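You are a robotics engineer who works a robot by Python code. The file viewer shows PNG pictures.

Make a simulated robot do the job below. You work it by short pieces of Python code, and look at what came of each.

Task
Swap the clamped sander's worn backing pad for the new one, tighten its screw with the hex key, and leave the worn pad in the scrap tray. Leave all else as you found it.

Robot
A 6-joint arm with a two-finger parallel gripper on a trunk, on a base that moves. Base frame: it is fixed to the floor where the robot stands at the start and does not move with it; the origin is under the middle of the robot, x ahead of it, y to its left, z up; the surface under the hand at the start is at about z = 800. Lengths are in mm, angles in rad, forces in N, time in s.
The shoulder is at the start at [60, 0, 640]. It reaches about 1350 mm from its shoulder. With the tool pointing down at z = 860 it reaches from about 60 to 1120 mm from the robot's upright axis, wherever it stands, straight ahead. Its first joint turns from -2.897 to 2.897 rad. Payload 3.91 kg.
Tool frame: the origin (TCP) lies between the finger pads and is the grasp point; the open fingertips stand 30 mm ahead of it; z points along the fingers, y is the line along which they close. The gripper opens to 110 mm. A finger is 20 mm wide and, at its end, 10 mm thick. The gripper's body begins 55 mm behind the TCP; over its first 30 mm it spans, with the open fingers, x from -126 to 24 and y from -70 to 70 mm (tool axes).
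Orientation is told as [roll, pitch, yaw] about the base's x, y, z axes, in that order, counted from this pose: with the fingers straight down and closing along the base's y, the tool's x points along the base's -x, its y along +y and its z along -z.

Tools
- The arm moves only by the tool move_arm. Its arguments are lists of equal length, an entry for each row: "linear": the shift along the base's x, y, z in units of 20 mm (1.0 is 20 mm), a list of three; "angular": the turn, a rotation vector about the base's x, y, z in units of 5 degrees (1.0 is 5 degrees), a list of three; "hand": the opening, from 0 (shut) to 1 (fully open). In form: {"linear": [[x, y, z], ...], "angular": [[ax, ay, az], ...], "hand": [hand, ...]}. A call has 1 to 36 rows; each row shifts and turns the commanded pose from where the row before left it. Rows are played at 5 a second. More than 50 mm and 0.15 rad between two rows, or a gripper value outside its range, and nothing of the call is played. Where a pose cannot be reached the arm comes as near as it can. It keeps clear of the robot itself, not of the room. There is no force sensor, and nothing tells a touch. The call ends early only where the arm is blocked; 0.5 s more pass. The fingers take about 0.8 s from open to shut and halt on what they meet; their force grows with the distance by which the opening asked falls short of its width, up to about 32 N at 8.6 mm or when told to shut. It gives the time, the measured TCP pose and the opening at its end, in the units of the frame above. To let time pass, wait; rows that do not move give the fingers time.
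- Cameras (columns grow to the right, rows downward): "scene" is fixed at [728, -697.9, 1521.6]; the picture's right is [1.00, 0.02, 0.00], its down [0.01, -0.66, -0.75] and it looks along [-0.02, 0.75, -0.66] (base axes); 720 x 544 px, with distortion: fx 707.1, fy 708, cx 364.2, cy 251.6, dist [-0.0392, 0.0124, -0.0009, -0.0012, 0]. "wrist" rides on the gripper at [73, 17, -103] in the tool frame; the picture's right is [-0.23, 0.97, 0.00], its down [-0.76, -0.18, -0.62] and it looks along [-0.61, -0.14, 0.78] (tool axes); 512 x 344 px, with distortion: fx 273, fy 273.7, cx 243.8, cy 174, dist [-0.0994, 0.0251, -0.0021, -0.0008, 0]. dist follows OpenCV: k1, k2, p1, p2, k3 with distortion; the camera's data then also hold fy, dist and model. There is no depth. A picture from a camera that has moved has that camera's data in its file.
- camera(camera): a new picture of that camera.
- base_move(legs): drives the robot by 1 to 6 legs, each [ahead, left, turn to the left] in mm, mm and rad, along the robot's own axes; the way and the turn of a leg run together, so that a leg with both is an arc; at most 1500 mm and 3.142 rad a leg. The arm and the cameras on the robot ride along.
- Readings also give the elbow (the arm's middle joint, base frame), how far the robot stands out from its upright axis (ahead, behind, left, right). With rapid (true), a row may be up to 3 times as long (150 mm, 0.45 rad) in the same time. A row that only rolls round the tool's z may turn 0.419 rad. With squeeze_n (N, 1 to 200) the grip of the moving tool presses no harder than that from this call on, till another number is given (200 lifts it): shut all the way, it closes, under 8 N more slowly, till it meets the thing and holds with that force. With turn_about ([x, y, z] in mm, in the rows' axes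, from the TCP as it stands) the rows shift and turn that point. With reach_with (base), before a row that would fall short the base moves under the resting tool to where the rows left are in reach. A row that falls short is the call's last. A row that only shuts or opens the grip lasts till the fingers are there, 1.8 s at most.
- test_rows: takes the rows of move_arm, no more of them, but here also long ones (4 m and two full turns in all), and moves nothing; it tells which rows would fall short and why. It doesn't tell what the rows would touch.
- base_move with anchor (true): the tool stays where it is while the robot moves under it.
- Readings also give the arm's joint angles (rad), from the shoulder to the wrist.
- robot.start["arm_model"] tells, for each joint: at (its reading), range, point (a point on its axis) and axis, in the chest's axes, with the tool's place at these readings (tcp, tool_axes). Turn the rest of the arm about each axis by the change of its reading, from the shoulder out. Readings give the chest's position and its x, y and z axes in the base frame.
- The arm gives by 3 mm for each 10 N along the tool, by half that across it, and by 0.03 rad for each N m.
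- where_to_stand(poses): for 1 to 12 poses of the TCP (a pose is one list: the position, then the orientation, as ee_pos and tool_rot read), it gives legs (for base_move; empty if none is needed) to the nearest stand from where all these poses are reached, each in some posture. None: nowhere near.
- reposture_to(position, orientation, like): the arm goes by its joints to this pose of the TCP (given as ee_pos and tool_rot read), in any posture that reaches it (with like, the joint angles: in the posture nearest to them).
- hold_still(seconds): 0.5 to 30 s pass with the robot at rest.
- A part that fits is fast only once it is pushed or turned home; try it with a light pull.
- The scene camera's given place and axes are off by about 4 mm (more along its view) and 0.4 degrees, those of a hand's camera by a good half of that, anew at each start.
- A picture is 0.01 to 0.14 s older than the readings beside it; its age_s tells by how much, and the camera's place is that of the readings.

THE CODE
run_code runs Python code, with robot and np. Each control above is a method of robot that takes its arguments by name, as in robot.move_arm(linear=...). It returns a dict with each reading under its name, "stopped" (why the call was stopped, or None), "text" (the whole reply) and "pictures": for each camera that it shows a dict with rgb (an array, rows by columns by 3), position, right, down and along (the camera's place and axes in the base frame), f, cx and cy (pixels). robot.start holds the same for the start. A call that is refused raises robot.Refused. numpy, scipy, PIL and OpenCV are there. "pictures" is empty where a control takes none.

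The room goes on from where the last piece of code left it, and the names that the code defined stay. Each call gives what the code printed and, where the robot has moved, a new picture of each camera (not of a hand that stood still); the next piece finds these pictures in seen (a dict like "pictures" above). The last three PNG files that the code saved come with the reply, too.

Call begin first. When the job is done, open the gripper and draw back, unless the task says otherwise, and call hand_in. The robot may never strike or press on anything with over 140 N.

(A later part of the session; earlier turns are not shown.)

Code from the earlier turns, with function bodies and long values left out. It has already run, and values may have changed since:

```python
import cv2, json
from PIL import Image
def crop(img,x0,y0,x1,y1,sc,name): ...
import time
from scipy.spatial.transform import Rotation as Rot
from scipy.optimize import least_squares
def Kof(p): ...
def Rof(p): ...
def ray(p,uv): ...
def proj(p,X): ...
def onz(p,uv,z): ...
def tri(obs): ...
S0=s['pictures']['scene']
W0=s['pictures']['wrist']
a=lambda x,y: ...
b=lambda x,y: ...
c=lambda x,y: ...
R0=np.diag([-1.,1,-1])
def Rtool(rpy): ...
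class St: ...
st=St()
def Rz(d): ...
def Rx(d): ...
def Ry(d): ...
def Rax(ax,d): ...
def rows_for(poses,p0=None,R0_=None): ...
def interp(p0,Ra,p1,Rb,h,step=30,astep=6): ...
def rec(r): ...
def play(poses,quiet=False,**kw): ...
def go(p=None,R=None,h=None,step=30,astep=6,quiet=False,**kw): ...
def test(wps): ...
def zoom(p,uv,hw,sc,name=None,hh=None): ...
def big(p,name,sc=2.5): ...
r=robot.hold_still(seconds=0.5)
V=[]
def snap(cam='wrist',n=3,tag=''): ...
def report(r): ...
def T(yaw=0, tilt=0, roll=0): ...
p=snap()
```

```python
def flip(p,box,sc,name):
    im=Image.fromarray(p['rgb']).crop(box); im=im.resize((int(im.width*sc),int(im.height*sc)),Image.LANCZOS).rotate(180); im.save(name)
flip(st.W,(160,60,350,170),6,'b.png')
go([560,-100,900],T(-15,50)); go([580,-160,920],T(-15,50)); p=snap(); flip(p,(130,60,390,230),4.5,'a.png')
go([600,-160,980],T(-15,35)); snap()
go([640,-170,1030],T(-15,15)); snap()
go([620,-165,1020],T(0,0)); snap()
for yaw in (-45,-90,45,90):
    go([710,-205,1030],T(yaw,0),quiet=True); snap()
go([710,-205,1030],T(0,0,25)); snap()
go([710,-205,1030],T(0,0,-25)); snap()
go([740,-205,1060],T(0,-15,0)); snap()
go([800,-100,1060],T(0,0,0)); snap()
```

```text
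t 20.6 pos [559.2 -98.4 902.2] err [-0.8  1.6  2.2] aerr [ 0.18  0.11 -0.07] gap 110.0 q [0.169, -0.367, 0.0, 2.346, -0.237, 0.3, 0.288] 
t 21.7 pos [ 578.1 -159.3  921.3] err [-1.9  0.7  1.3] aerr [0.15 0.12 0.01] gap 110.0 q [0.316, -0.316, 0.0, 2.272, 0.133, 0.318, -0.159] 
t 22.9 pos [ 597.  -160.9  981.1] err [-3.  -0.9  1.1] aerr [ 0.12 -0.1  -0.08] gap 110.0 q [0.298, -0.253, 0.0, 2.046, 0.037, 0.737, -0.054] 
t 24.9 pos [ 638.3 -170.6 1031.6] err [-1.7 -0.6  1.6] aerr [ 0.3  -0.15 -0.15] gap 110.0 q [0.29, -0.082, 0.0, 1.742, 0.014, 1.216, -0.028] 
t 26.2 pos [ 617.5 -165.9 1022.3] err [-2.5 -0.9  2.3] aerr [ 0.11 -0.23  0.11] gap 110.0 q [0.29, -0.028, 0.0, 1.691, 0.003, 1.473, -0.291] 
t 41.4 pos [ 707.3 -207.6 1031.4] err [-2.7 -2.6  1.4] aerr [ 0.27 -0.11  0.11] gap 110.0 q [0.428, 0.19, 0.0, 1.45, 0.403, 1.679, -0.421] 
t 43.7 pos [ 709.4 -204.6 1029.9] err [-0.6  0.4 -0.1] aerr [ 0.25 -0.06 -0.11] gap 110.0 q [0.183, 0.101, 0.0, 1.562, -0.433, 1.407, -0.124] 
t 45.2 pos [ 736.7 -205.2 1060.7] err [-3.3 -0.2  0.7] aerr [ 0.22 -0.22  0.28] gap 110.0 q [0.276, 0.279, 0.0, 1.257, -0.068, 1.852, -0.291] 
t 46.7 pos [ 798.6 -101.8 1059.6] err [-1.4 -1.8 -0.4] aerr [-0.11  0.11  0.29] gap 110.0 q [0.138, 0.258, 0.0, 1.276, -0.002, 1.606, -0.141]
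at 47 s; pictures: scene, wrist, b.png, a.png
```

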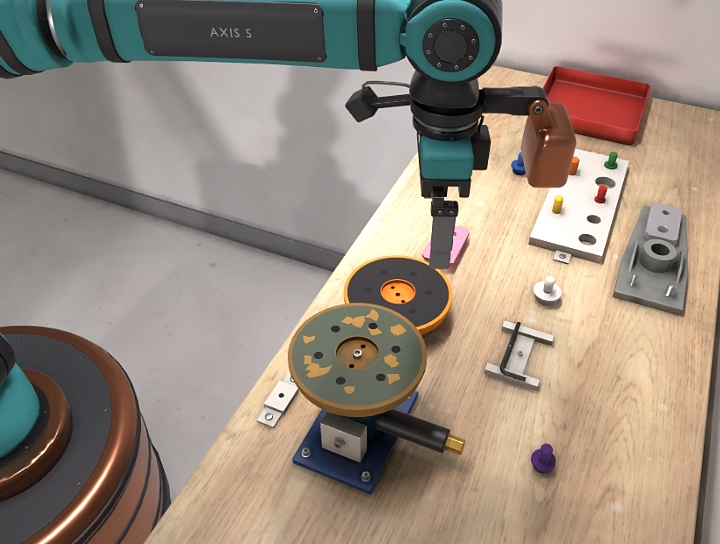

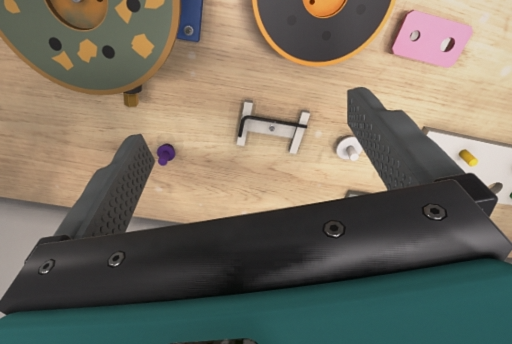

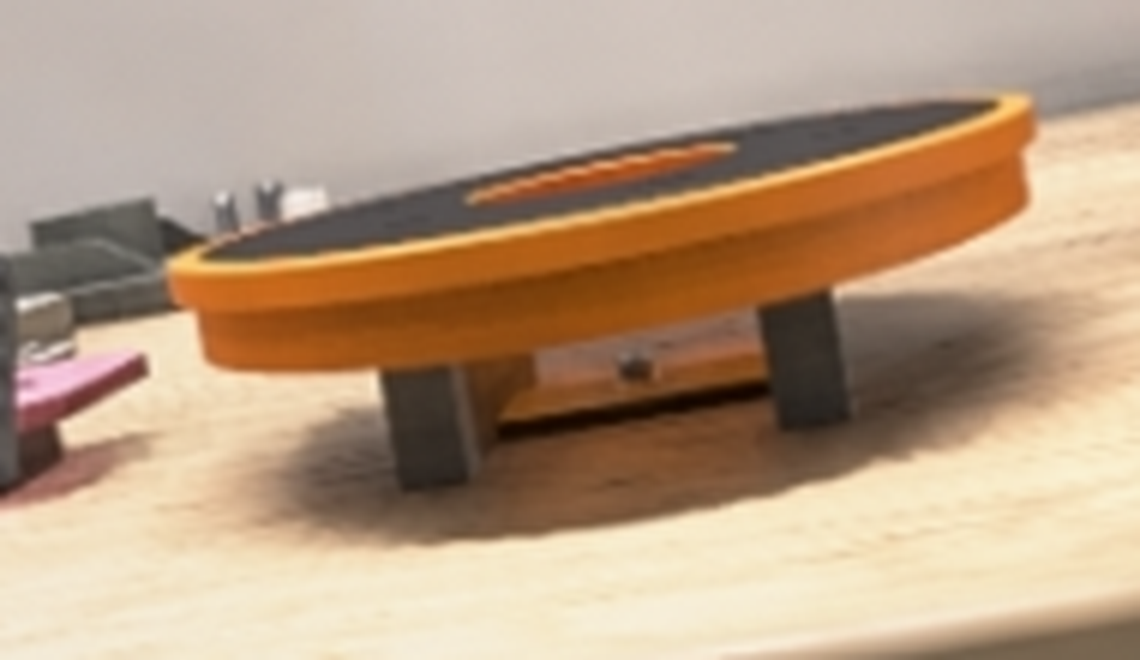

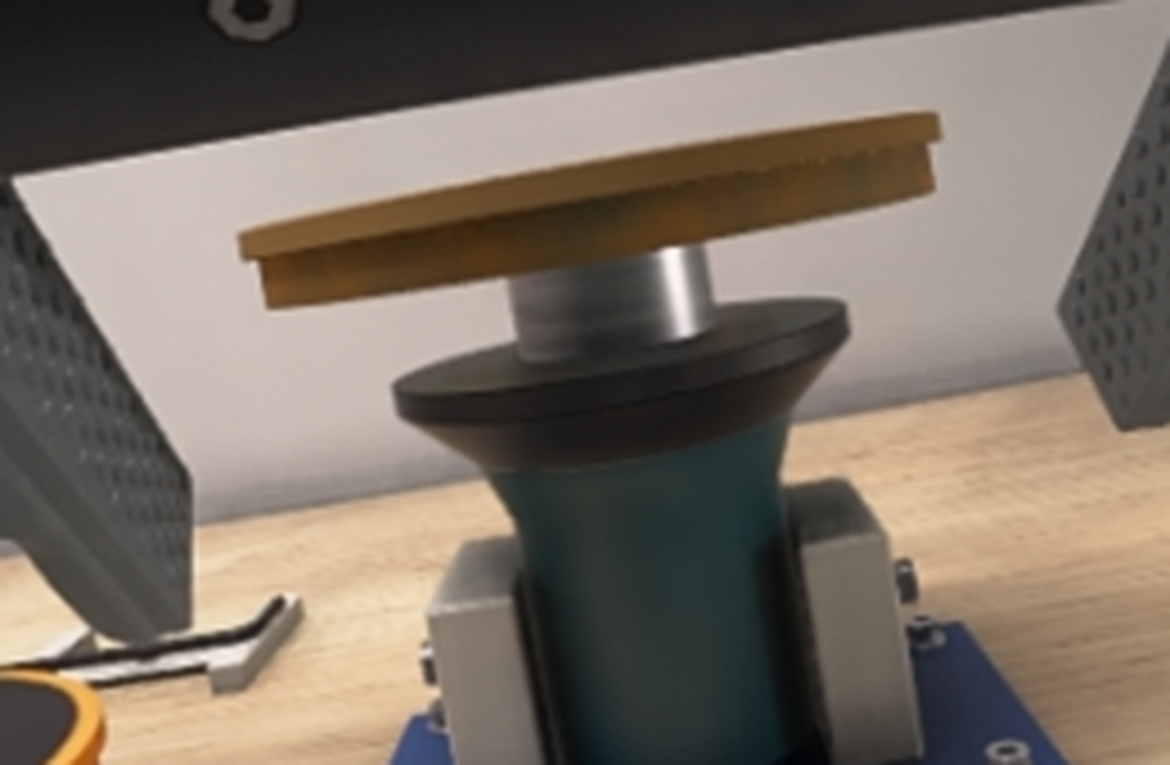

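```python
import itertools
# mask of the hand in wrist pictures (open fingers)
def handmask():
    m=np.full((344,512),255,np.uint8)
    cv2.fillPoly(m,[np.array([(0,300),(34,234),(50,230),(92,165),(128,128),(146,128),(160,160),(132,226),(384,184),(342,125),(342,84),(372,82),(410,105),(468,168),(502,195),(512,235),(512,344),(0,344)])],0)
    return m
HM=handmask()
def ortho(p,z,x0,x1,y0,y1,res,mask=None):
    xs=np.arange(x0,x1,res); ys=np.arange(y0,y1,res); X,Y=np.meshgrid(xs,ys)
    P=np.stack([X,Y,np.full_like(X,z,dtype=float)],-1).reshape(-1,3)
    c=(P-p['position'])@Rof(p).T; ok=c[:,2]>10
    n=c[:,:2]/np.maximum(c[:,2:],1); r2=(n**2).sum(1); ok&=r2<2.0
    k1,k2,p1,p2,_=p['dist']; x,y=n.T; f=1+k1*r2+k2*r2*r2
    u=p['f']*(x*f+2*p1*x*y+p2*(r2+2*x*x))+p['cx']; v=p['fy']*(y*f+p1*(r2+2*y*y)+2*p2*x*y)+p['cy']
    u[~ok]=-100; u=u.reshape(X.shape).astype(np.float32); v=v.reshape(X.shape).astype(np.float32)
    im=cv2.remap(p['rgb'],u,v,cv2.INTER_CUBIC)
    if mask is None: mask=HM if p['rgb'].shape[1]==512 else np.full(p['rgb'].shape[:2],255,np.uint8)
    m=cv2.remap(mask,u,v,cv2.INTER_NEAREST)
    return im,m
S0['cam']='scene'
for i,p in enumerate(V): print(i,p['cam'],p['cp'],p['position'])
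ims=[ortho(V[i],805,550,1050,-400,150,1.0)[0][::-1] for i in (2,3,4,20)]+[ortho(S0,805,550,1050,-400,150,1.0)[0][::-1],ortho(W0,805,550,1050,-400,150,1.0)[0][::-1]]
Image.fromarray(np.vstack([np.hstack(ims[:3]),np.hstack(ims[3:])])).save('a.png')
```

```text
0 wrist [ 700. -205. 1020.] [ 626.2 -189.7 1126.1]
1 wrist [ 720. -210.  995.] [ 645.5 -193.8 1100.5]
2 wrist [ 900.  -90. 1000.] [ 825.8  -72.8 1104.9]
3 wrist [910. -90. 900.] [ 835.7  -72.1 1002.7]
4 wrist [ 770.  -12. 1000.] [ 694.6    5.6 1105. ]
5 wrist [765. -12. 930.] [ 690.     4.9 1036.1]
6 wrist [ 620.  -60. 1010.] [ 517.6  -43.3 1084.5]
7 wrist [ 560. -140.  930.] [441.5 -91.9 954.9]
8 wrist [ 575. -150.  880.] [ 455.4 -100.3  879. ]
9 scene [ 575. -150.  880.] [ 728.  -697.9 1521.6]
10 wrist [610.  30. 860.] [485.7  68.  860.7]
11 wrist [ 580. -160.  920.] [ 461.1 -110.9  933.1]
12 wrist [ 600. -160.  980.] [ 485.8 -112.3 1024.7]
13 wrist [ 640. -170. 1030.] [ 548.9 -127.7 1112.9]
14 wrist [ 620. -165. 1020.] [ 544.4 -148.3 1125.3]
15 wrist [ 710. -205. 1030.] [ 670.  -142.7 1134.3]
16 wrist [ 710. -205. 1030.] [ 725.8 -132.8 1134. ]
17 wrist [ 710. -205. 1030.] [ 643.2 -244.8 1134.3]
18 wrist [ 710. -205. 1030.] [ 691.7 -277.9 1134.5]
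19 wrist [ 710. -205. 1030.] [ 636.7 -234.7 1131.9]
20 wrist [ 710. -205. 1030.] [ 634.9 -146.9 1117.3]
21 wrist [ 740. -205. 1060.] [ 692.5 -189.1 1178.2]
22 wrist [ 800. -100. 1060.] [ 725.7  -84.9 1163.2]
at 47 s; pictures: a.png
```

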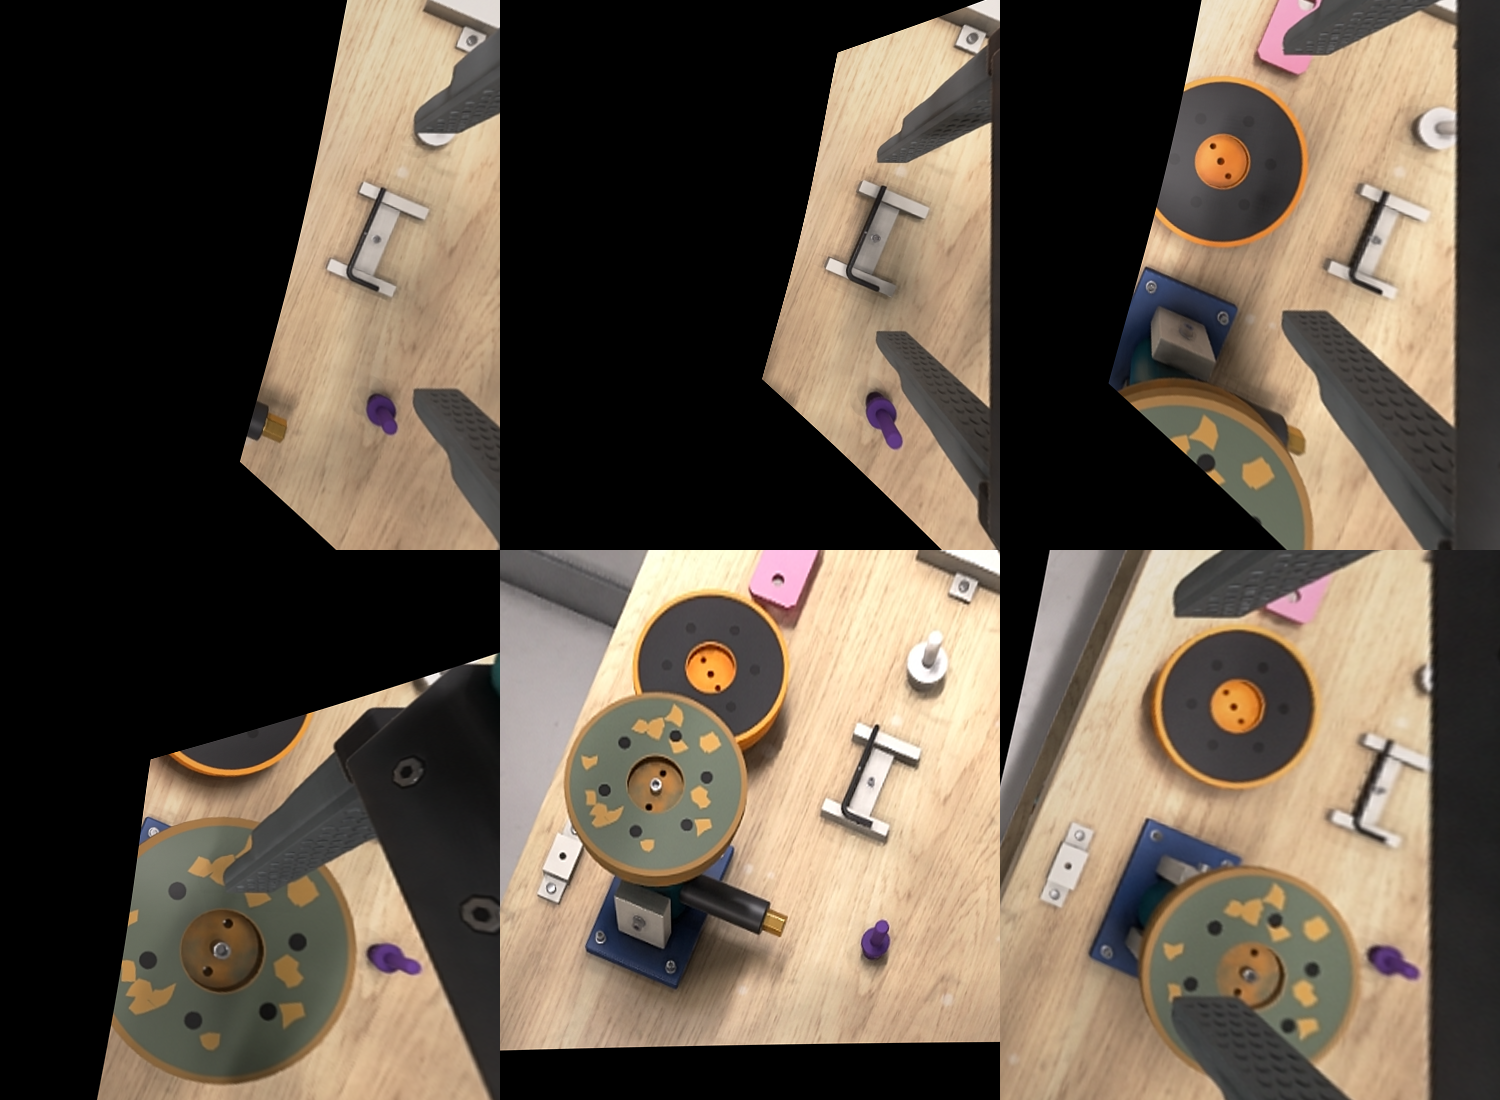

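```python
def gray(im): return cv2.cvtColor(im,cv2.COLOR_RGB2GRAY).astype(np.float32)
def hp(im,s1=0.8,s2=6): g=gray(im); return cv2.GaussianBlur(g,(0,0),s1)-cv2.GaussianBlur(g,(0,0),s2)
def subpk(c):
    _,mx,_,(x,y)=cv2.minMaxLoc(c)
    if x<1 or y<1 or x>=c.shape[1]-1 or y>=c.shape[0]-1: return None
    w=c[y-1:y+2,x-1:x+2].astype(float); g=np.array([w[1,2]-w[1,0],w[2,1]-w[0,1]])/2
    H=np.array([[w[1,2]+w[1,0]-2*w[1,1],(w[2,2]+w[0,0]-w[0,2]-w[2,0])/4],[0,w[2,1]+w[0,1]-2*w[1,1]]]);H[1,0]=H[0,1]
    ev=np.linalg.eigvalsh(-H)
    if ev[0]<=0.004: return None
    d=-np.linalg.solve(H,g)
    if np.abs(d).max()>1.2: return None
    return np.array([x,y])+d,mx,ev[0]
def woodmask(im):
    hsv=cv2.cvtColor(im,cv2.COLOR_RGB2HSV)
    m=((hsv[...,0]>=7)&(hsv[...,0]<=22)&(hsv[...,1]>25)&(hsv[...,1]<115)&(hsv[...,2]>85)).astype(np.uint8)*255
    return cv2.morphologyEx(m,cv2.MORPH_CLOSE,np.ones((3,3)))
def track_plane(views,z,box,res,hw,sr,grid,mfun=None,region=None,thr=0.75):
    O=[]
    for p in views:
        im,m=ortho(p,z,*box,res)
        if mfun: m=m&mfun(im)
        if region is not None:
            X,Y=np.meshgrid(np.arange(box[0],box[1],res),np.arange(box[2],box[3],res)); m=m*region(X,Y).astype(np.uint8)
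        O.append((hp(im),cv2.erode(m,np.ones((2*hw+5,2*hw+5)))))
    Hh,Ww=O[0][0].shape; tr=[]
    for y in range(hw+sr,Hh-hw-sr,grid):
        for x in range(hw+sr,Ww-hw-sr,grid):
            X=np.array([box[0]+x*res,box[2]+y*res,z]); c=[]
            for i,p in enumerate(views):
                if O[i][1][y,x]:
                    d=X-p['position']; D=np.linalg.norm(d); sc=D/p['f']/np.sqrt(abs(d[2])/D)
                    if abs(d[2])/D>0.42: c.append((sc,i))
            if len(c)<2: continue
            c.sort(); i0=c[0][1]; t=O[i0][0][y-hw:y+hw+1,x-hw:x+hw+1]
            if t.std()<0.8: continue
            ob=[(i0,proj(views[i0],X))]
            for _,i in c[1:]:
                k=subpk(cv2.matchTemplate(O[i][0][y-hw-sr:y+hw+sr+1,x-hw-sr:x+hw+sr+1],t,cv2.TM_CCOEFF_NORMED))
                if k and k[1]>thr: ob.append((i,proj(views[i],X+np.r_[(k[0]-sr)*res,0])))
            if len(ob)>=2: tr.append((X,ob))
    return tr
VV=[dict(p) for i,p in enumerate(V) if i not in (7,8,9,10,11)]+[dict(S0)]
t0=time.time()
tr1=track_plane(VV,804,(500,1150,-420,250),1.0,12,10,14,woodmask)
tr2=track_plane(VV,946.5,(620,800,-295,-115),0.5,16,14,10,None,lambda X,Y:(np.hypot(X-710,Y+205)<75)&(np.hypot(X-710,Y+205)>21))
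print(len(tr1),len(tr2),time.time()-t0)
for i,p in enumerate(VV): print(p.get('id'),sum(any(j==i for j,_ in o) for _,o in tr1),sum(any(j==i for j,_ in o) for _,o in tr2),end=' | ')
```

```text
762 357 15.819416046142578
0 73 327 | 1 52 268 | 2 346 0 | 3 125 0 | 4 141 25 | 5 51 0 | 6 197 46 | 12 129 0 | 13 193 243 | 14 141 152 | 15 154 297 | 16 92 258 | 17 134 266 | 18 121 256 | 19 107 271 | 20 62 213 | 21 115 311 | 22 312 127 | None 429 333 |
at 47 s; pictures: none, as the robot has not moved
```

```python
from scipy.sparse import lil_matrix
# nominal hand-eye from given data
wv=[p for p in V if p['cam']=='wrist']
Rc0=Rot.from_matrix([p['tR'].T@Rof(p).T for p in wv]).mean().as_matrix()   # cam axes in tool (columns)
tc0=np.mean([p['tR'].T@(p['position']-p['tp']) for p in wv],0); print(Rc0.T,tc0,np.std([p['tR'].T@(p['position']-p['tp']) for p in wv],0))
def pj(c,p):
    n=c[:,:2]/c[:,2:]; r2=(n**2).sum(1); k1,k2,p1,p2,_=p['dist']; x,y=n.T; f=1+k1*r2+k2*r2*r2
    return np.c_[p['f']*(x*f+2*p1*x*y+p2*(r2+2*x*x))+p['cx'],p['fy']*(y*f+p1*(r2+2*y*y)+2*p2*x*y)+p['cy']]
RV=lambda v:Rot.from_rotvec(v).as_matrix()
def setpose(p,R,t): p['position']=np.array(t); p['right'],p['down'],p['along']=R.T
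def BA(VV,groups,zs,base='t',sp=1.0,sa=0.002):
    tr=[t for g in groups for t in g]; gi=np.concatenate([[k]*len(g) for k,g in enumerate(groups)]).astype(int)
    nv=len(VV); N=len(tr); ng=len(groups)
    vi=np.array([i for _,o in tr for i,_ in o]); pi=np.array([k for k,(_,o) in enumerate(tr) for _ in o]); uv=np.array([u for _,o in tr for _,u in o])
    idx=[np.where(vi==i)[0] for i in range(nv)]; off=6+6*nv
    def cams(x):
        Rc=RV(x[3:6]*1e-3)@Rc0; tc=tc0+x[:3]; out=[]
        for i,p in enumerate(VV):
            d=x[6+6*i:12+6*i]
            if p['cam']=='scene': out.append((RV(d[3:]*1e-3)@Rof(S0).T,S0['position']+d[:3]))
            else:
                R=RV(d[3:]*1e-3)@p[base+'R']; t=p[base+'p']+d[:3]; out.append((R@Rc,t+R@tc))
        return out
    def f(x):
        P=np.c_[x[off+ng:].reshape(-1,2),x[off:off+ng][gi]]; r=np.zeros_like(uv)
        for i,(R,t) in enumerate(cams(x)):
            if len(idx[i]): r[idx[i]]=pj((P[pi[idx[i]]]-t)@R,VV[i])-uv[idx[i]]
        r=r/0.25; n=np.linalg.norm(r,axis=1,keepdims=True); r=r*np.sqrt(np.log1p(n*n/2)*2)/(n+1e-9)
        pr=[x[:3]/2.5,x[3:6]/4]
        for i,p in enumerate(VV):
            d=x[6+6*i:12+6*i]; pr+= [d[:3]/5,d[3:]/7] if p['cam']=='scene' else [d[:3]/sp,d[3:]/(sa*1e3)]
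        return np.r_[r.ravel(),np.concatenate(pr)]
    x0=np.r_[np.zeros(off),zs,np.array([X[:2] for X,_ in tr]).ravel()]
    J=lil_matrix((2*len(uv)+off,len(x0)),dtype=int)
    for k in range(len(uv)):
        for a_ in (0,1):
            J[2*k+a_,:6]=1; J[2*k+a_,6+6*vi[k]:12+6*vi[k]]=1; J[2*k+a_,off+gi[pi[k]]]=1; J[2*k+a_,off+ng+2*pi[k]:off+ng+2*pi[k]+2]=1
    for k in range(off): J[2*len(uv)+k,k]=1
    from scipy.optimize._numdiff import approx_derivative, group_columns
    import scipy.sparse as sp_, scipy.sparse.linalg as sl
    J=J.tocsr(); g=group_columns(J); x=x0.copy(); lam=1e-3; r=f(x)
    for it in range(40):
        A=approx_derivative(f,x,method='2-point',abs_step=1e-4,sparsity=(J,g)); H=(A.T@A).tocsc(); gr=A.T@r
        while True:
            dx=-sl.spsolve(H+lam*sp_.diags(H.diagonal()+1e-6),gr); r2=f(x+dx)
            if r2@r2<r@r or lam>1e3: break
            lam*=5
        imp=r@r-r2@r2; x=x+dx; r=r2; lam=max(lam/10,1e-10)
        if imp<0.01 and lam<1e-7: break
    e=np.linalg.norm(r[:2*len(uv)].reshape(-1,2),axis=1)*0.25
    print('it',it,'median px',np.median(e),'he',x[:6],'z',x[off:off+ng],'prior chi2',(r[2*len(uv):]**2).sum(),off)
    return x,cams(x)
t0=time.time()
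x,C=BA(VV,[tr1,tr2],[804,946.5]); print(time.time()-t0)
for i,p in enumerate(VV):
    d=x[6+6*i:12+6*i]
    if p['cam']=='wrist':
        print(p['id'],'true-read',d,' true-cmd',p['tp']+d[:3]-p['cp'],Rot.from_matrix(RV(d[3:]*1e-3)@p['tR']@p['cR'].T).as_rotvec()*1e3)
    else: print('scene',d)
```

```text
[[-0.23  0.97  0.  ]
 [-0.76 -0.18 -0.62]
 [-0.61 -0.14  0.78]] [  72.7    17.32 -103.32] [0.97 1.   0.73]
it 39 median px 0.07197897067619755 he [-2.69 -0.27  2.45 -0.61  2.15 -3.38] z [799.55 940.57] prior chi2 39.755759716362476 120
9.446532487869263
0 true-read [-0.36  0.12 -0.1   2.21 -0.92  1.04]  true-cmd [-1.36 -0.78  2.2 ] [1.21 1.08 0.04]
1 true-read [-0.44 -0.15 -1.28 -0.08 -0.63  0.12]  true-cmd [-1.64 -0.95  1.32] [1.92 3.37 0.12]
2 true-read [-0.3   0.18 -0.18 -1.56  0.93 -0.75]  true-cmd [-2.3   0.68  1.52] [-0.56  2.93 -0.76]
3 true-read [ 0.04  0.29  0.96 -0.43  1.21 -0.4 ]  true-cmd [-1.66 -0.01 -0.84] [ 0.57  3.21 -0.4 ]
4 true-read [-0.72  0.63 -0.74  1.08 -0.83 -0.97]  true-cmd [-2.62  0.53  1.86] [0.08 1.17 0.03]
5 true-read [-0.16 -0.16 -0.28  0.71 -0.55 -0.89]  true-cmd [-2.46  0.34  3.22] [-0.29  1.45  0.11]
6 true-read [-0.07 -0.6   0.36 -0.57  0.77 -0.72]  true-cmd [-0.37 -0.3   2.16] [3.19 4.84 1.64]
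12 true-read [-0.41  1.18  0.57  0.34 -0.06  0.8 ]  true-cmd [-3.41  0.28  1.67] [ 2.42 -1.79 -0.68]
13 true-read [ 0.22  0.87 -0.09 -0.22 -0.33  1.5 ]  true-cmd [-1.48  0.27  1.51] [ 5.06 -3.   -1.14]
14 true-read [ 0.9   0.29 -0.33 -0.33  0.38  0.56]  true-cmd [-1.6  -0.61  1.97] [ 1.68 -3.62  2.57]
15 true-read [ 0.62  1.06  0.42 -0.03  1.64  1.2 ]  true-cmd [-1.18 -1.04  1.22] [-0.03  1.64  0.6 ]
16 true-read [-0.75 -1.23  1.13  0.24  2.44 -0.78]  true-cmd [-2.45 -0.83  0.13] [ 5.24 -1.55  1.  ]
17 true-read [ 0.41 -0.68 -0.47  0.19 -1.63 -0.57]  true-cmd [-2.49 -0.38  1.13] [-0.53 -0.93  3.03]
18 true-read [ 0.65  0.57  0.14  0.89 -0.49  0.7 ]  true-cmd [-2.15 -0.73  0.54] [2.89 1.51 4.91]
19 true-read [ 0.96  0.67  0.12  0.99  0.1  -1.27]  true-cmd [-1.74 -1.93  1.52] [ 5.66 -1.9   0.74]
20 true-read [-0.78 -1.1   0.81 -0.14  1.21  0.3 ]  true-cmd [-1.38 -0.7   0.71] [ 4.19  0.21 -1.7 ]
21 true-read [ 0.74 -0.6  -0.21  2.51 -0.5   0.25]  true-cmd [-2.56 -0.8   0.49] [ 6.39 -4.29  5.22]
22 true-read [ 0.03 -0.37 -0.73  0.51  1.45 -0.22]  true-cmd [-1.37 -2.17 -1.13] [-1.49  3.45  4.79]
scene [ 2.59 -6.93  2.5  -0.57 -1.56 -3.29]
at 47 s; pictures: none, as the robot has not moved
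```

```python
Rc=RV(x[3:6]*1e-3)@Rc0; tc=tc0+x[:3]; ZT=799.55; ZP=940.57
for p,(R,t) in zip(VV,C): setpose(p,R,t)
SC=(C[-1][0].copy(),C[-1][1].copy()); SR=VV[-1]
for p in VV[:-1]:
    setpose(V[p['id']],Rof(p).T,p['position'])
for i in (7,8,10,11): setpose(V[i],V[i]['tR']@Rc,V[i]['tp']+V[i]['tR']@tc)
setpose(V[9],*SC)
def grid_im(p,z,cx,cy,hw,res,g=5,hh=None):
    hh=hh or hw
    im,_=ortho(p,z,cx-hw,cx+hw,cy-hh,cy+hh,res); im=np.ascontiguousarray(im[::-1])
    Hh=im.shape[0]
    if g:
        for X in np.arange(np.ceil((cx-hw)/g)*g,cx+hw,g):
            u=int(round((X-cx+hw)/res)); cv2.line(im,(u,0),(u,8),(0,255,255),1); cv2.putText(im,'%g'%X,(u-12,20),0,0.35,(0,255,255),1)
            for Y in np.arange(np.ceil((cy-hh)/g)*g,cy+hh,g): cv2.circle(im,(u,Hh-1-int(round((Y-cy+hh)/res))),1,(0,255,255),-1)
        for Y in np.arange(np.ceil((cy-hh)/g)*g,cy+hh,g):
            v=Hh-1-int(round((Y-cy+hh)/res)); cv2.putText(im,'%g'%Y,(2,v+4),0,0.35,(0,255,255),1)
    return im
def sv(name,ims,cols=None):
    if isinstance(ims,np.ndarray): ims=[ims]
    cols=cols or len(ims); ims=list(ims)
    while len(ims)%cols: ims.append(np.zeros_like(ims[0]))
    Image.fromarray(np.vstack([np.hstack(ims[i:i+cols]) for i in range(0,len(ims),cols)])).save(name)
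sv('a.png',[grid_im(p,939.5,712,-207,25,0.1) for p in (V[1],V[16],V[18],V[21],V[13],SR)],3)
sv('b.png',[grid_im(p,815,920,-90,50,0.2,10,70) for p in (V[3],V[22],SR)],3)
```

```text
at 47 s; pictures: a.png, b.png
```

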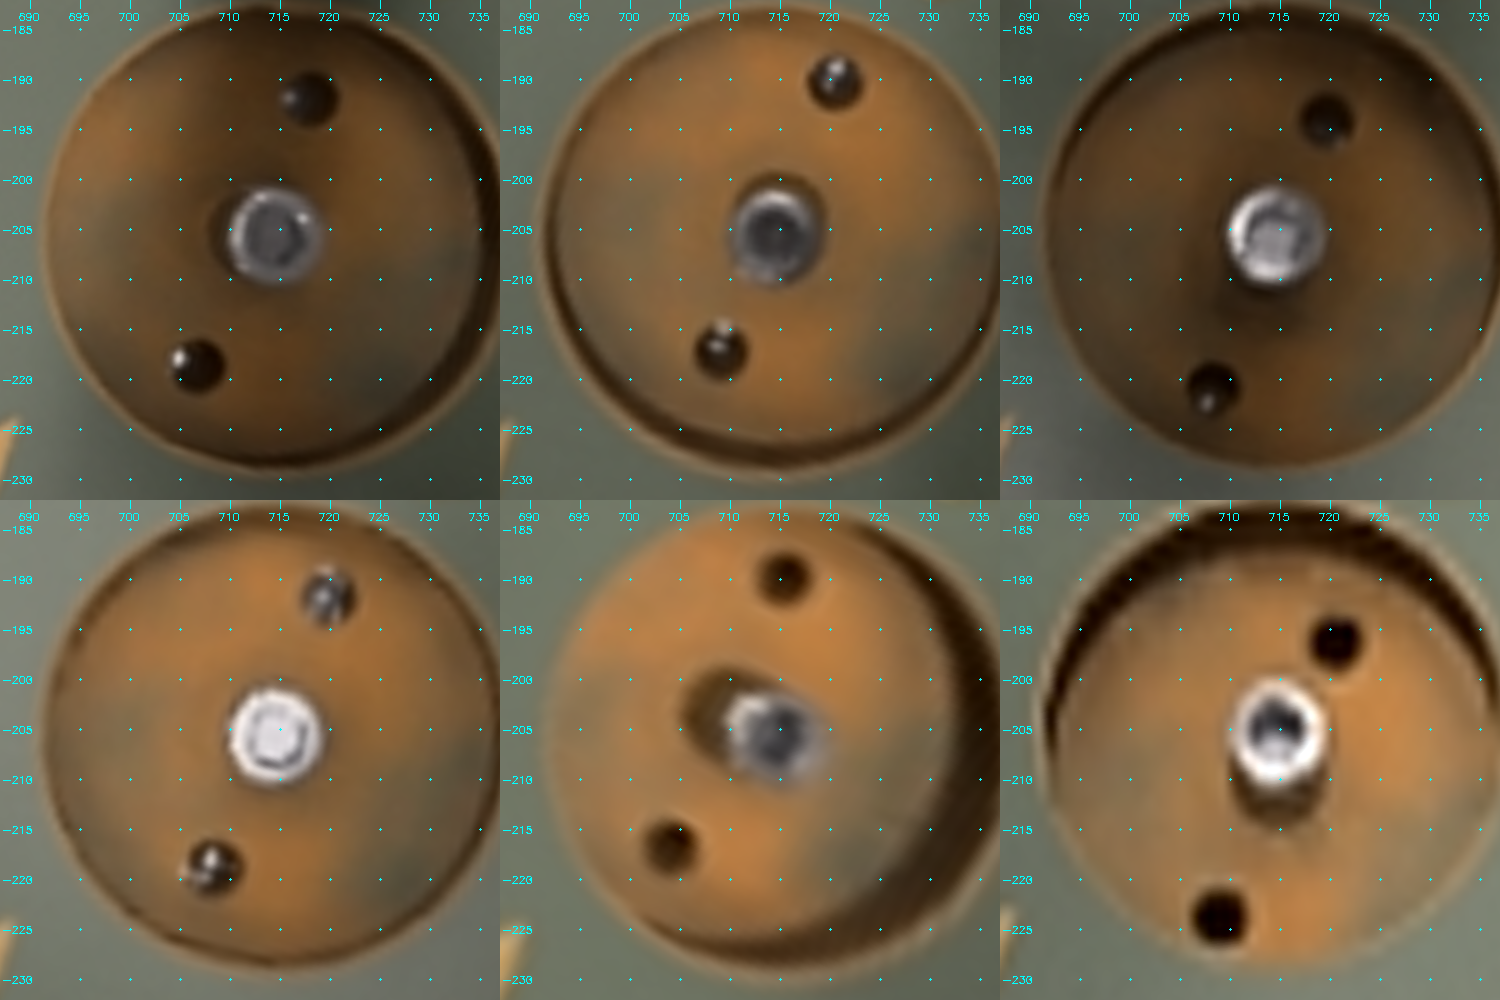

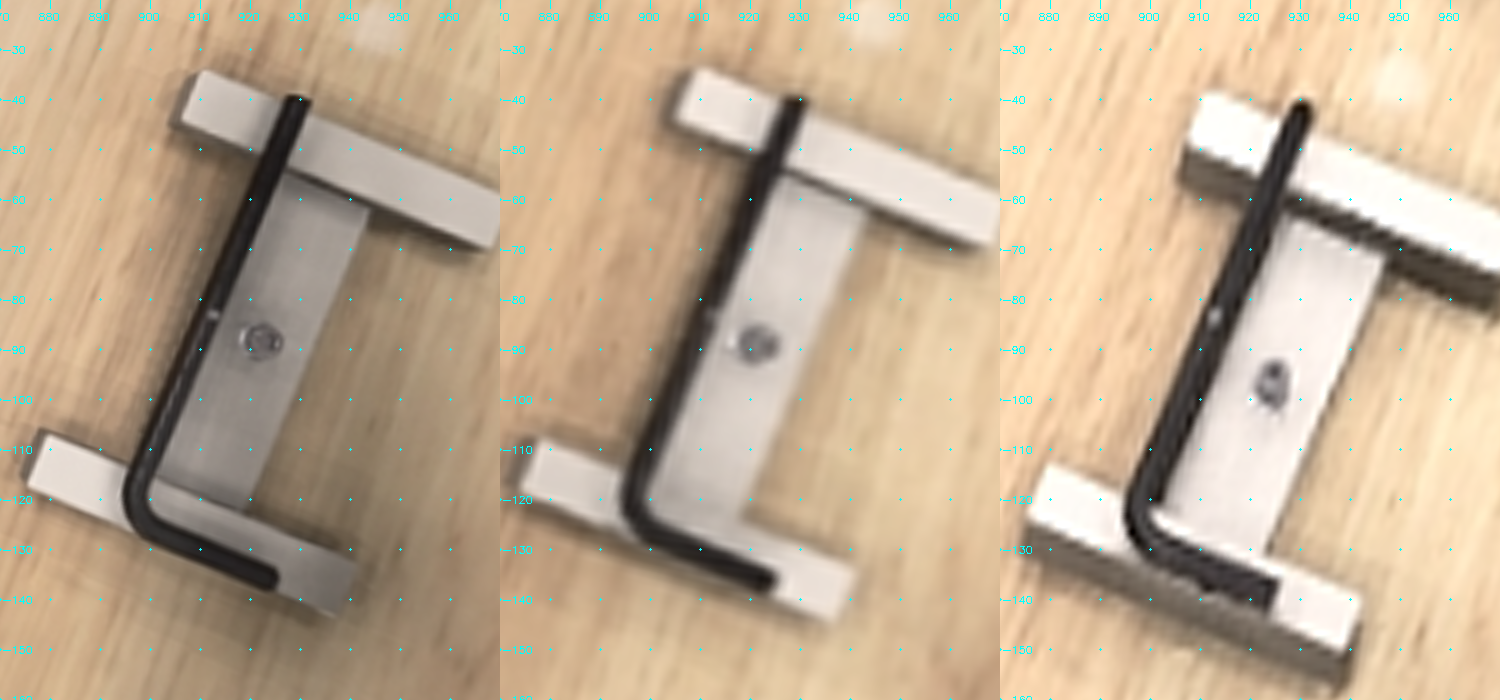

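```python
def mosaic(views,z,box,res,mfun=None,region=None):
    acc=0;ws=0
    X,Y=np.meshgrid(np.arange(box[0],box[1],res),np.arange(box[2],box[3],res))
    for p in views:
        im,m=ortho(p,z,*box,res)
        if mfun: m=m&mfun(im)
        if region is not None: m=m*region(X,Y).astype(np.uint8)
        m=cv2.erode(m,np.ones((5,5))); mf=(m>0).astype(np.float32)
        g=gray(im); lo=cv2.GaussianBlur(g*mf,(0,0),6)/(cv2.GaussianBlur(mf,(0,0),6)+1e-6)
        dz=p['position'][2]-z; D=np.sqrt((X-p['position'][0])**2+(Y-p['position'][1])**2+dz**2); sc=D/p['f']/np.sqrt(dz/D)
        w=np.minimum(cv2.distanceTransform(m,cv2.DIST_L2,3)/8,1)/sc**4*(dz/D>0.42)
        acc=acc+w*(g-lo)/(lo+5)*150; ws=ws+w
    return dict(im=(acc/(ws+1e-9)).astype(np.float32),m=(ws>1e-3).astype(np.uint8)*255,z=z,box=box,res=res,mfun=mfun,region=region)
MT=mosaic(VV,ZT,(500,1150,-420,250),0.8,woodmask)
MP=mosaic(VV,ZP,(630,800,-290,-120),0.4,None,lambda X,Y:(np.hypot(X-714.4,Y+205.5)<74)&(np.hypot(X-714.4,Y+205.5)>22))
sv('a.png',np.clip(128+MT['im'][::-1]*8,0,255).astype(np.uint8))
def matches(p,M,mask=None,hw=14,sr=7,grid=12,thr=0.7):
    im,m=ortho(p,M['z'],*M['box'],M['res'],mask)
    if M['mfun']: m=m&M['mfun'](im)
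    h=hp(im,0.6); ok=cv2.erode(m&M['m'],np.ones((2*hw+3,2*hw+3))); out=[]
    for y in range(hw+sr,h.shape[0]-hw-sr,grid):
        for x in range(hw+sr,h.shape[1]-hw-sr,grid):
            if not ok[y,x]: continue
            t=M['im'][y-hw:y+hw+1,x-hw:x+hw+1]
            if t.std()<0.7: continue
            k=subpk(cv2.matchTemplate(h[y-hw-sr:y+hw+sr+1,x-hw-sr:x+hw+sr+1],t,cv2.TM_CCOEFF_NORMED))
            if k and k[1]>thr:
                X=np.array([M['box'][0]+x*M['res'],M['box'][2]+y*M['res'],M['z']]); out.append((X,X+np.r_[(k[0]-sr)*M['res'],0]))
    if not out: return np.zeros((0,3)),np.zeros((0,2))
    return np.array([o[0] for o in out]),proj(p,np.array([o[1] for o in out]))
MAPS=[MT,MP]
def locate(p,maps=None,mask=None,quiet=False,its=2):
    maps=MAPS if maps is None else maps
    d=np.zeros(6)
    def pose(d): R=RV(d[3:]*1e-3)@p['tR']; t=p['tp']+d[:3]; return R,t
    for it in range(its):
        R,t=pose(d); setpose(p,R@Rc,t+R@tc)
        ms=[matches(p,M,mask,sr=10 if it==0 else 4) for M in maps]
        X=np.vstack([m[0] for m in ms]); U=np.vstack([m[1] for m in ms])
        if len(X)<3: print('locate: no matches'); p['P'],p['R']=t,R; p['n']=0; return p
        def f(d):
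            R,t=pose(d); r=(pj((X-(t+R@tc))@(R@Rc),p)-U)/0.35
            n=np.linalg.norm(r,axis=1,keepdims=True); r=r*np.sqrt(np.log1p(n*n*2)/2)/(n+1e-9)
            return np.r_[r.ravel(),d[:3]/0.8,d[3:]/1.5]
        def f0(d):
            R,t=pose(d); return np.r_[((pj((X-(t+R@tc))@(R@Rc),p)-U)/0.35).ravel(),d[:3]/0.8,d[3:]/1.5]
        d=least_squares(f0,d,loss='soft_l1').x; o=least_squares(f,d); d=o.x
    R,t=pose(d); setpose(p,R@Rc,t+R@tc); p['P'],p['R']=t,R; p['n']=len(X)
    e=np.linalg.norm(pj((X-p['position'])@(R@Rc),p)-U,axis=1); sd=np.sqrt(np.diag(np.linalg.inv(o.jac.T@o.jac)))
    if not quiet: print('  loc',p['id'],[len(m[0]) for m in ms],'px %.2f'%np.median(e),'P',t,'-cmd',t-p['cp'],Rot.from_matrix(R@p['cR'].T).as_rotvec()*1e3,'sd',sd[:3])
    return p
t0=time.time()
for i in (0,1,3,5,14): locate(dict(V[i]))
print(time.time()-t0)
```

```text
loc 0 [214, 346] px 0.07 P [ 698.64 -205.78 1022.21] -cmd [-1.36 -0.78  2.21] [1.3  1.1  0.11] sd [0.03 0.02 0.04]
  loc 1 [151, 306] px 0.08 P [ 718.39 -210.93  996.33] -cmd [-1.61 -0.93  1.33] [ 1.69  3.61 -0.06] sd [0.02 0.02 0.04]
  loc 3 [295, 0] px 0.06 P [908.27 -90.04 899.11] -cmd [-1.73 -0.04 -0.89] [ 0.53  2.53 -0.27] sd [0.06 0.05 0.04]
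  loc 5 [175, 0] px 0.07 P [762.58 -11.71 933.24] -cmd [-2.42  0.29  3.24] [-0.15  1.85  0.15] sd [0.12 0.1  0.09]
  loc 14 [394, 189] px 0.07 P [ 618.39 -165.62 1022.  ] -cmd [-1.61 -0.62  2.  ] [ 1.8  -3.62  2.64] sd [0.07 0.04 0.04]
7.946463108062744
at 47 s; pictures: a.png
```

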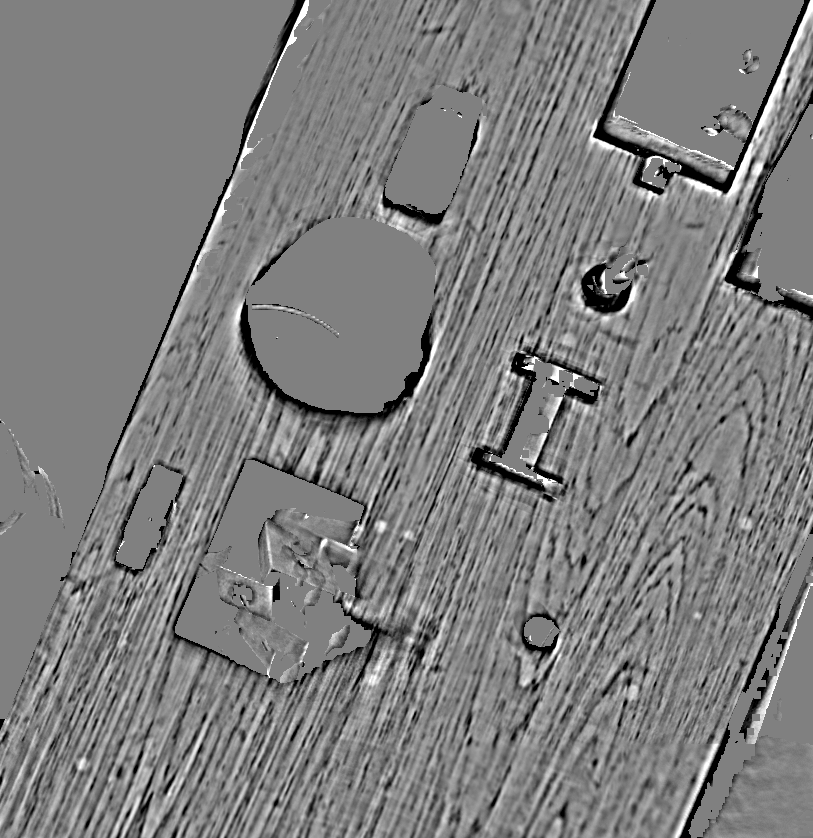

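```python
_snap=snap
def snap(cam='wrist',n=3,tag=''):
    p=_snap(cam,n,tag)
    if cam=='scene': setpose(p,*SC)
    else: setpose(p,p['tR']@Rc,p['tp']+p['tR']@tc); p['P']=p['tp'].copy(); p['R']=p['tR'].copy()
    return p
def grip(gap,n=1,quiet=False,**kw):
    return play([(st.p,st.R,gap/110.)]*n,quiet,**kw)
print(test([([728,-400,1240],T(-90,0))]))
go([728,-300,1200],T(-45,0)); go([728,-420,1250],T(-90,35))
F={}
for g in (110,40,10,0):
    grip(g,3); F[g]=(snap(),snap('scene'))
uv=proj(st.S,st.mp)
sv('a.png',[zoom(F[g][1],uv+[0,-30],130,2.8) for g in F],2)
sv('b.png',[zoom(F[g][0],(244,150),90,4) for g in (40,10,0)],2)
```

```text
would fall short: row 1 (row 1: joint 5 at its end (1 is at the shoulder); short by 22.0 mm and 0.087 rad; no clear posture reaches the last pose from here; it does with the base 100.0 mm ahead and 0.0 to the left; it does with the tool turned by [0.0, -0.524, 0.0] rad about the base axes; with reach_with the robot looks for a place from which the rows are in reach)
t 49.1 pos [ 726.8 -300.7 1199.9] err [-1.2 -0.7 -0.1] aerr [ 0.36  0.04 -0.09] gap 110.0 q [0.426, 0.302, 0.0, 0.948, 0.005, 1.888, 0.363] 
t 52.1 pos [ 726.6 -420.3 1251.2] err [-1.4 -0.3  1.2] aerr [-0.12  0.09  0.15] gap 110.0 q [0.428, 0.318, 0.0, 0.897, -0.552, 1.63, 1.025] 
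t 52.8 pos [ 726.  -420.2 1252.6] err [-2.  -0.2  2.6] aerr [-0.12  0.09  0.15] gap 110.0 q [0.428, 0.318, 0.0, 0.897, -0.552, 1.63, 1.025] 
t 54.2 pos [ 725.9 -420.2 1252.8] err [-2.1 -0.2  2.8] aerr [0.05 0.28 0.08] gap 39.8 q [0.428, 0.318, 0.0, 0.895, -0.55, 1.634, 1.023] 
t 55.2 pos [ 726.1 -420.5 1253.1] err [-1.9 -0.5  3.1] aerr [ 0.22 -0.19  0.12] gap 9.0 q [0.429, 0.316, 0.0, 0.897, -0.545, 1.628, 1.026] 
t 56.2 pos [ 725.8 -420.2 1252.8] err [-2.2 -0.2  2.8] aerr [ 0.22 -0.09  0.05] gap 0.0 q [0.429, 0.316, 0.0, 0.897, -0.545, 1.628, 1.026]
at 56 s; pictures: scene, wrist, a.png, b.png
```

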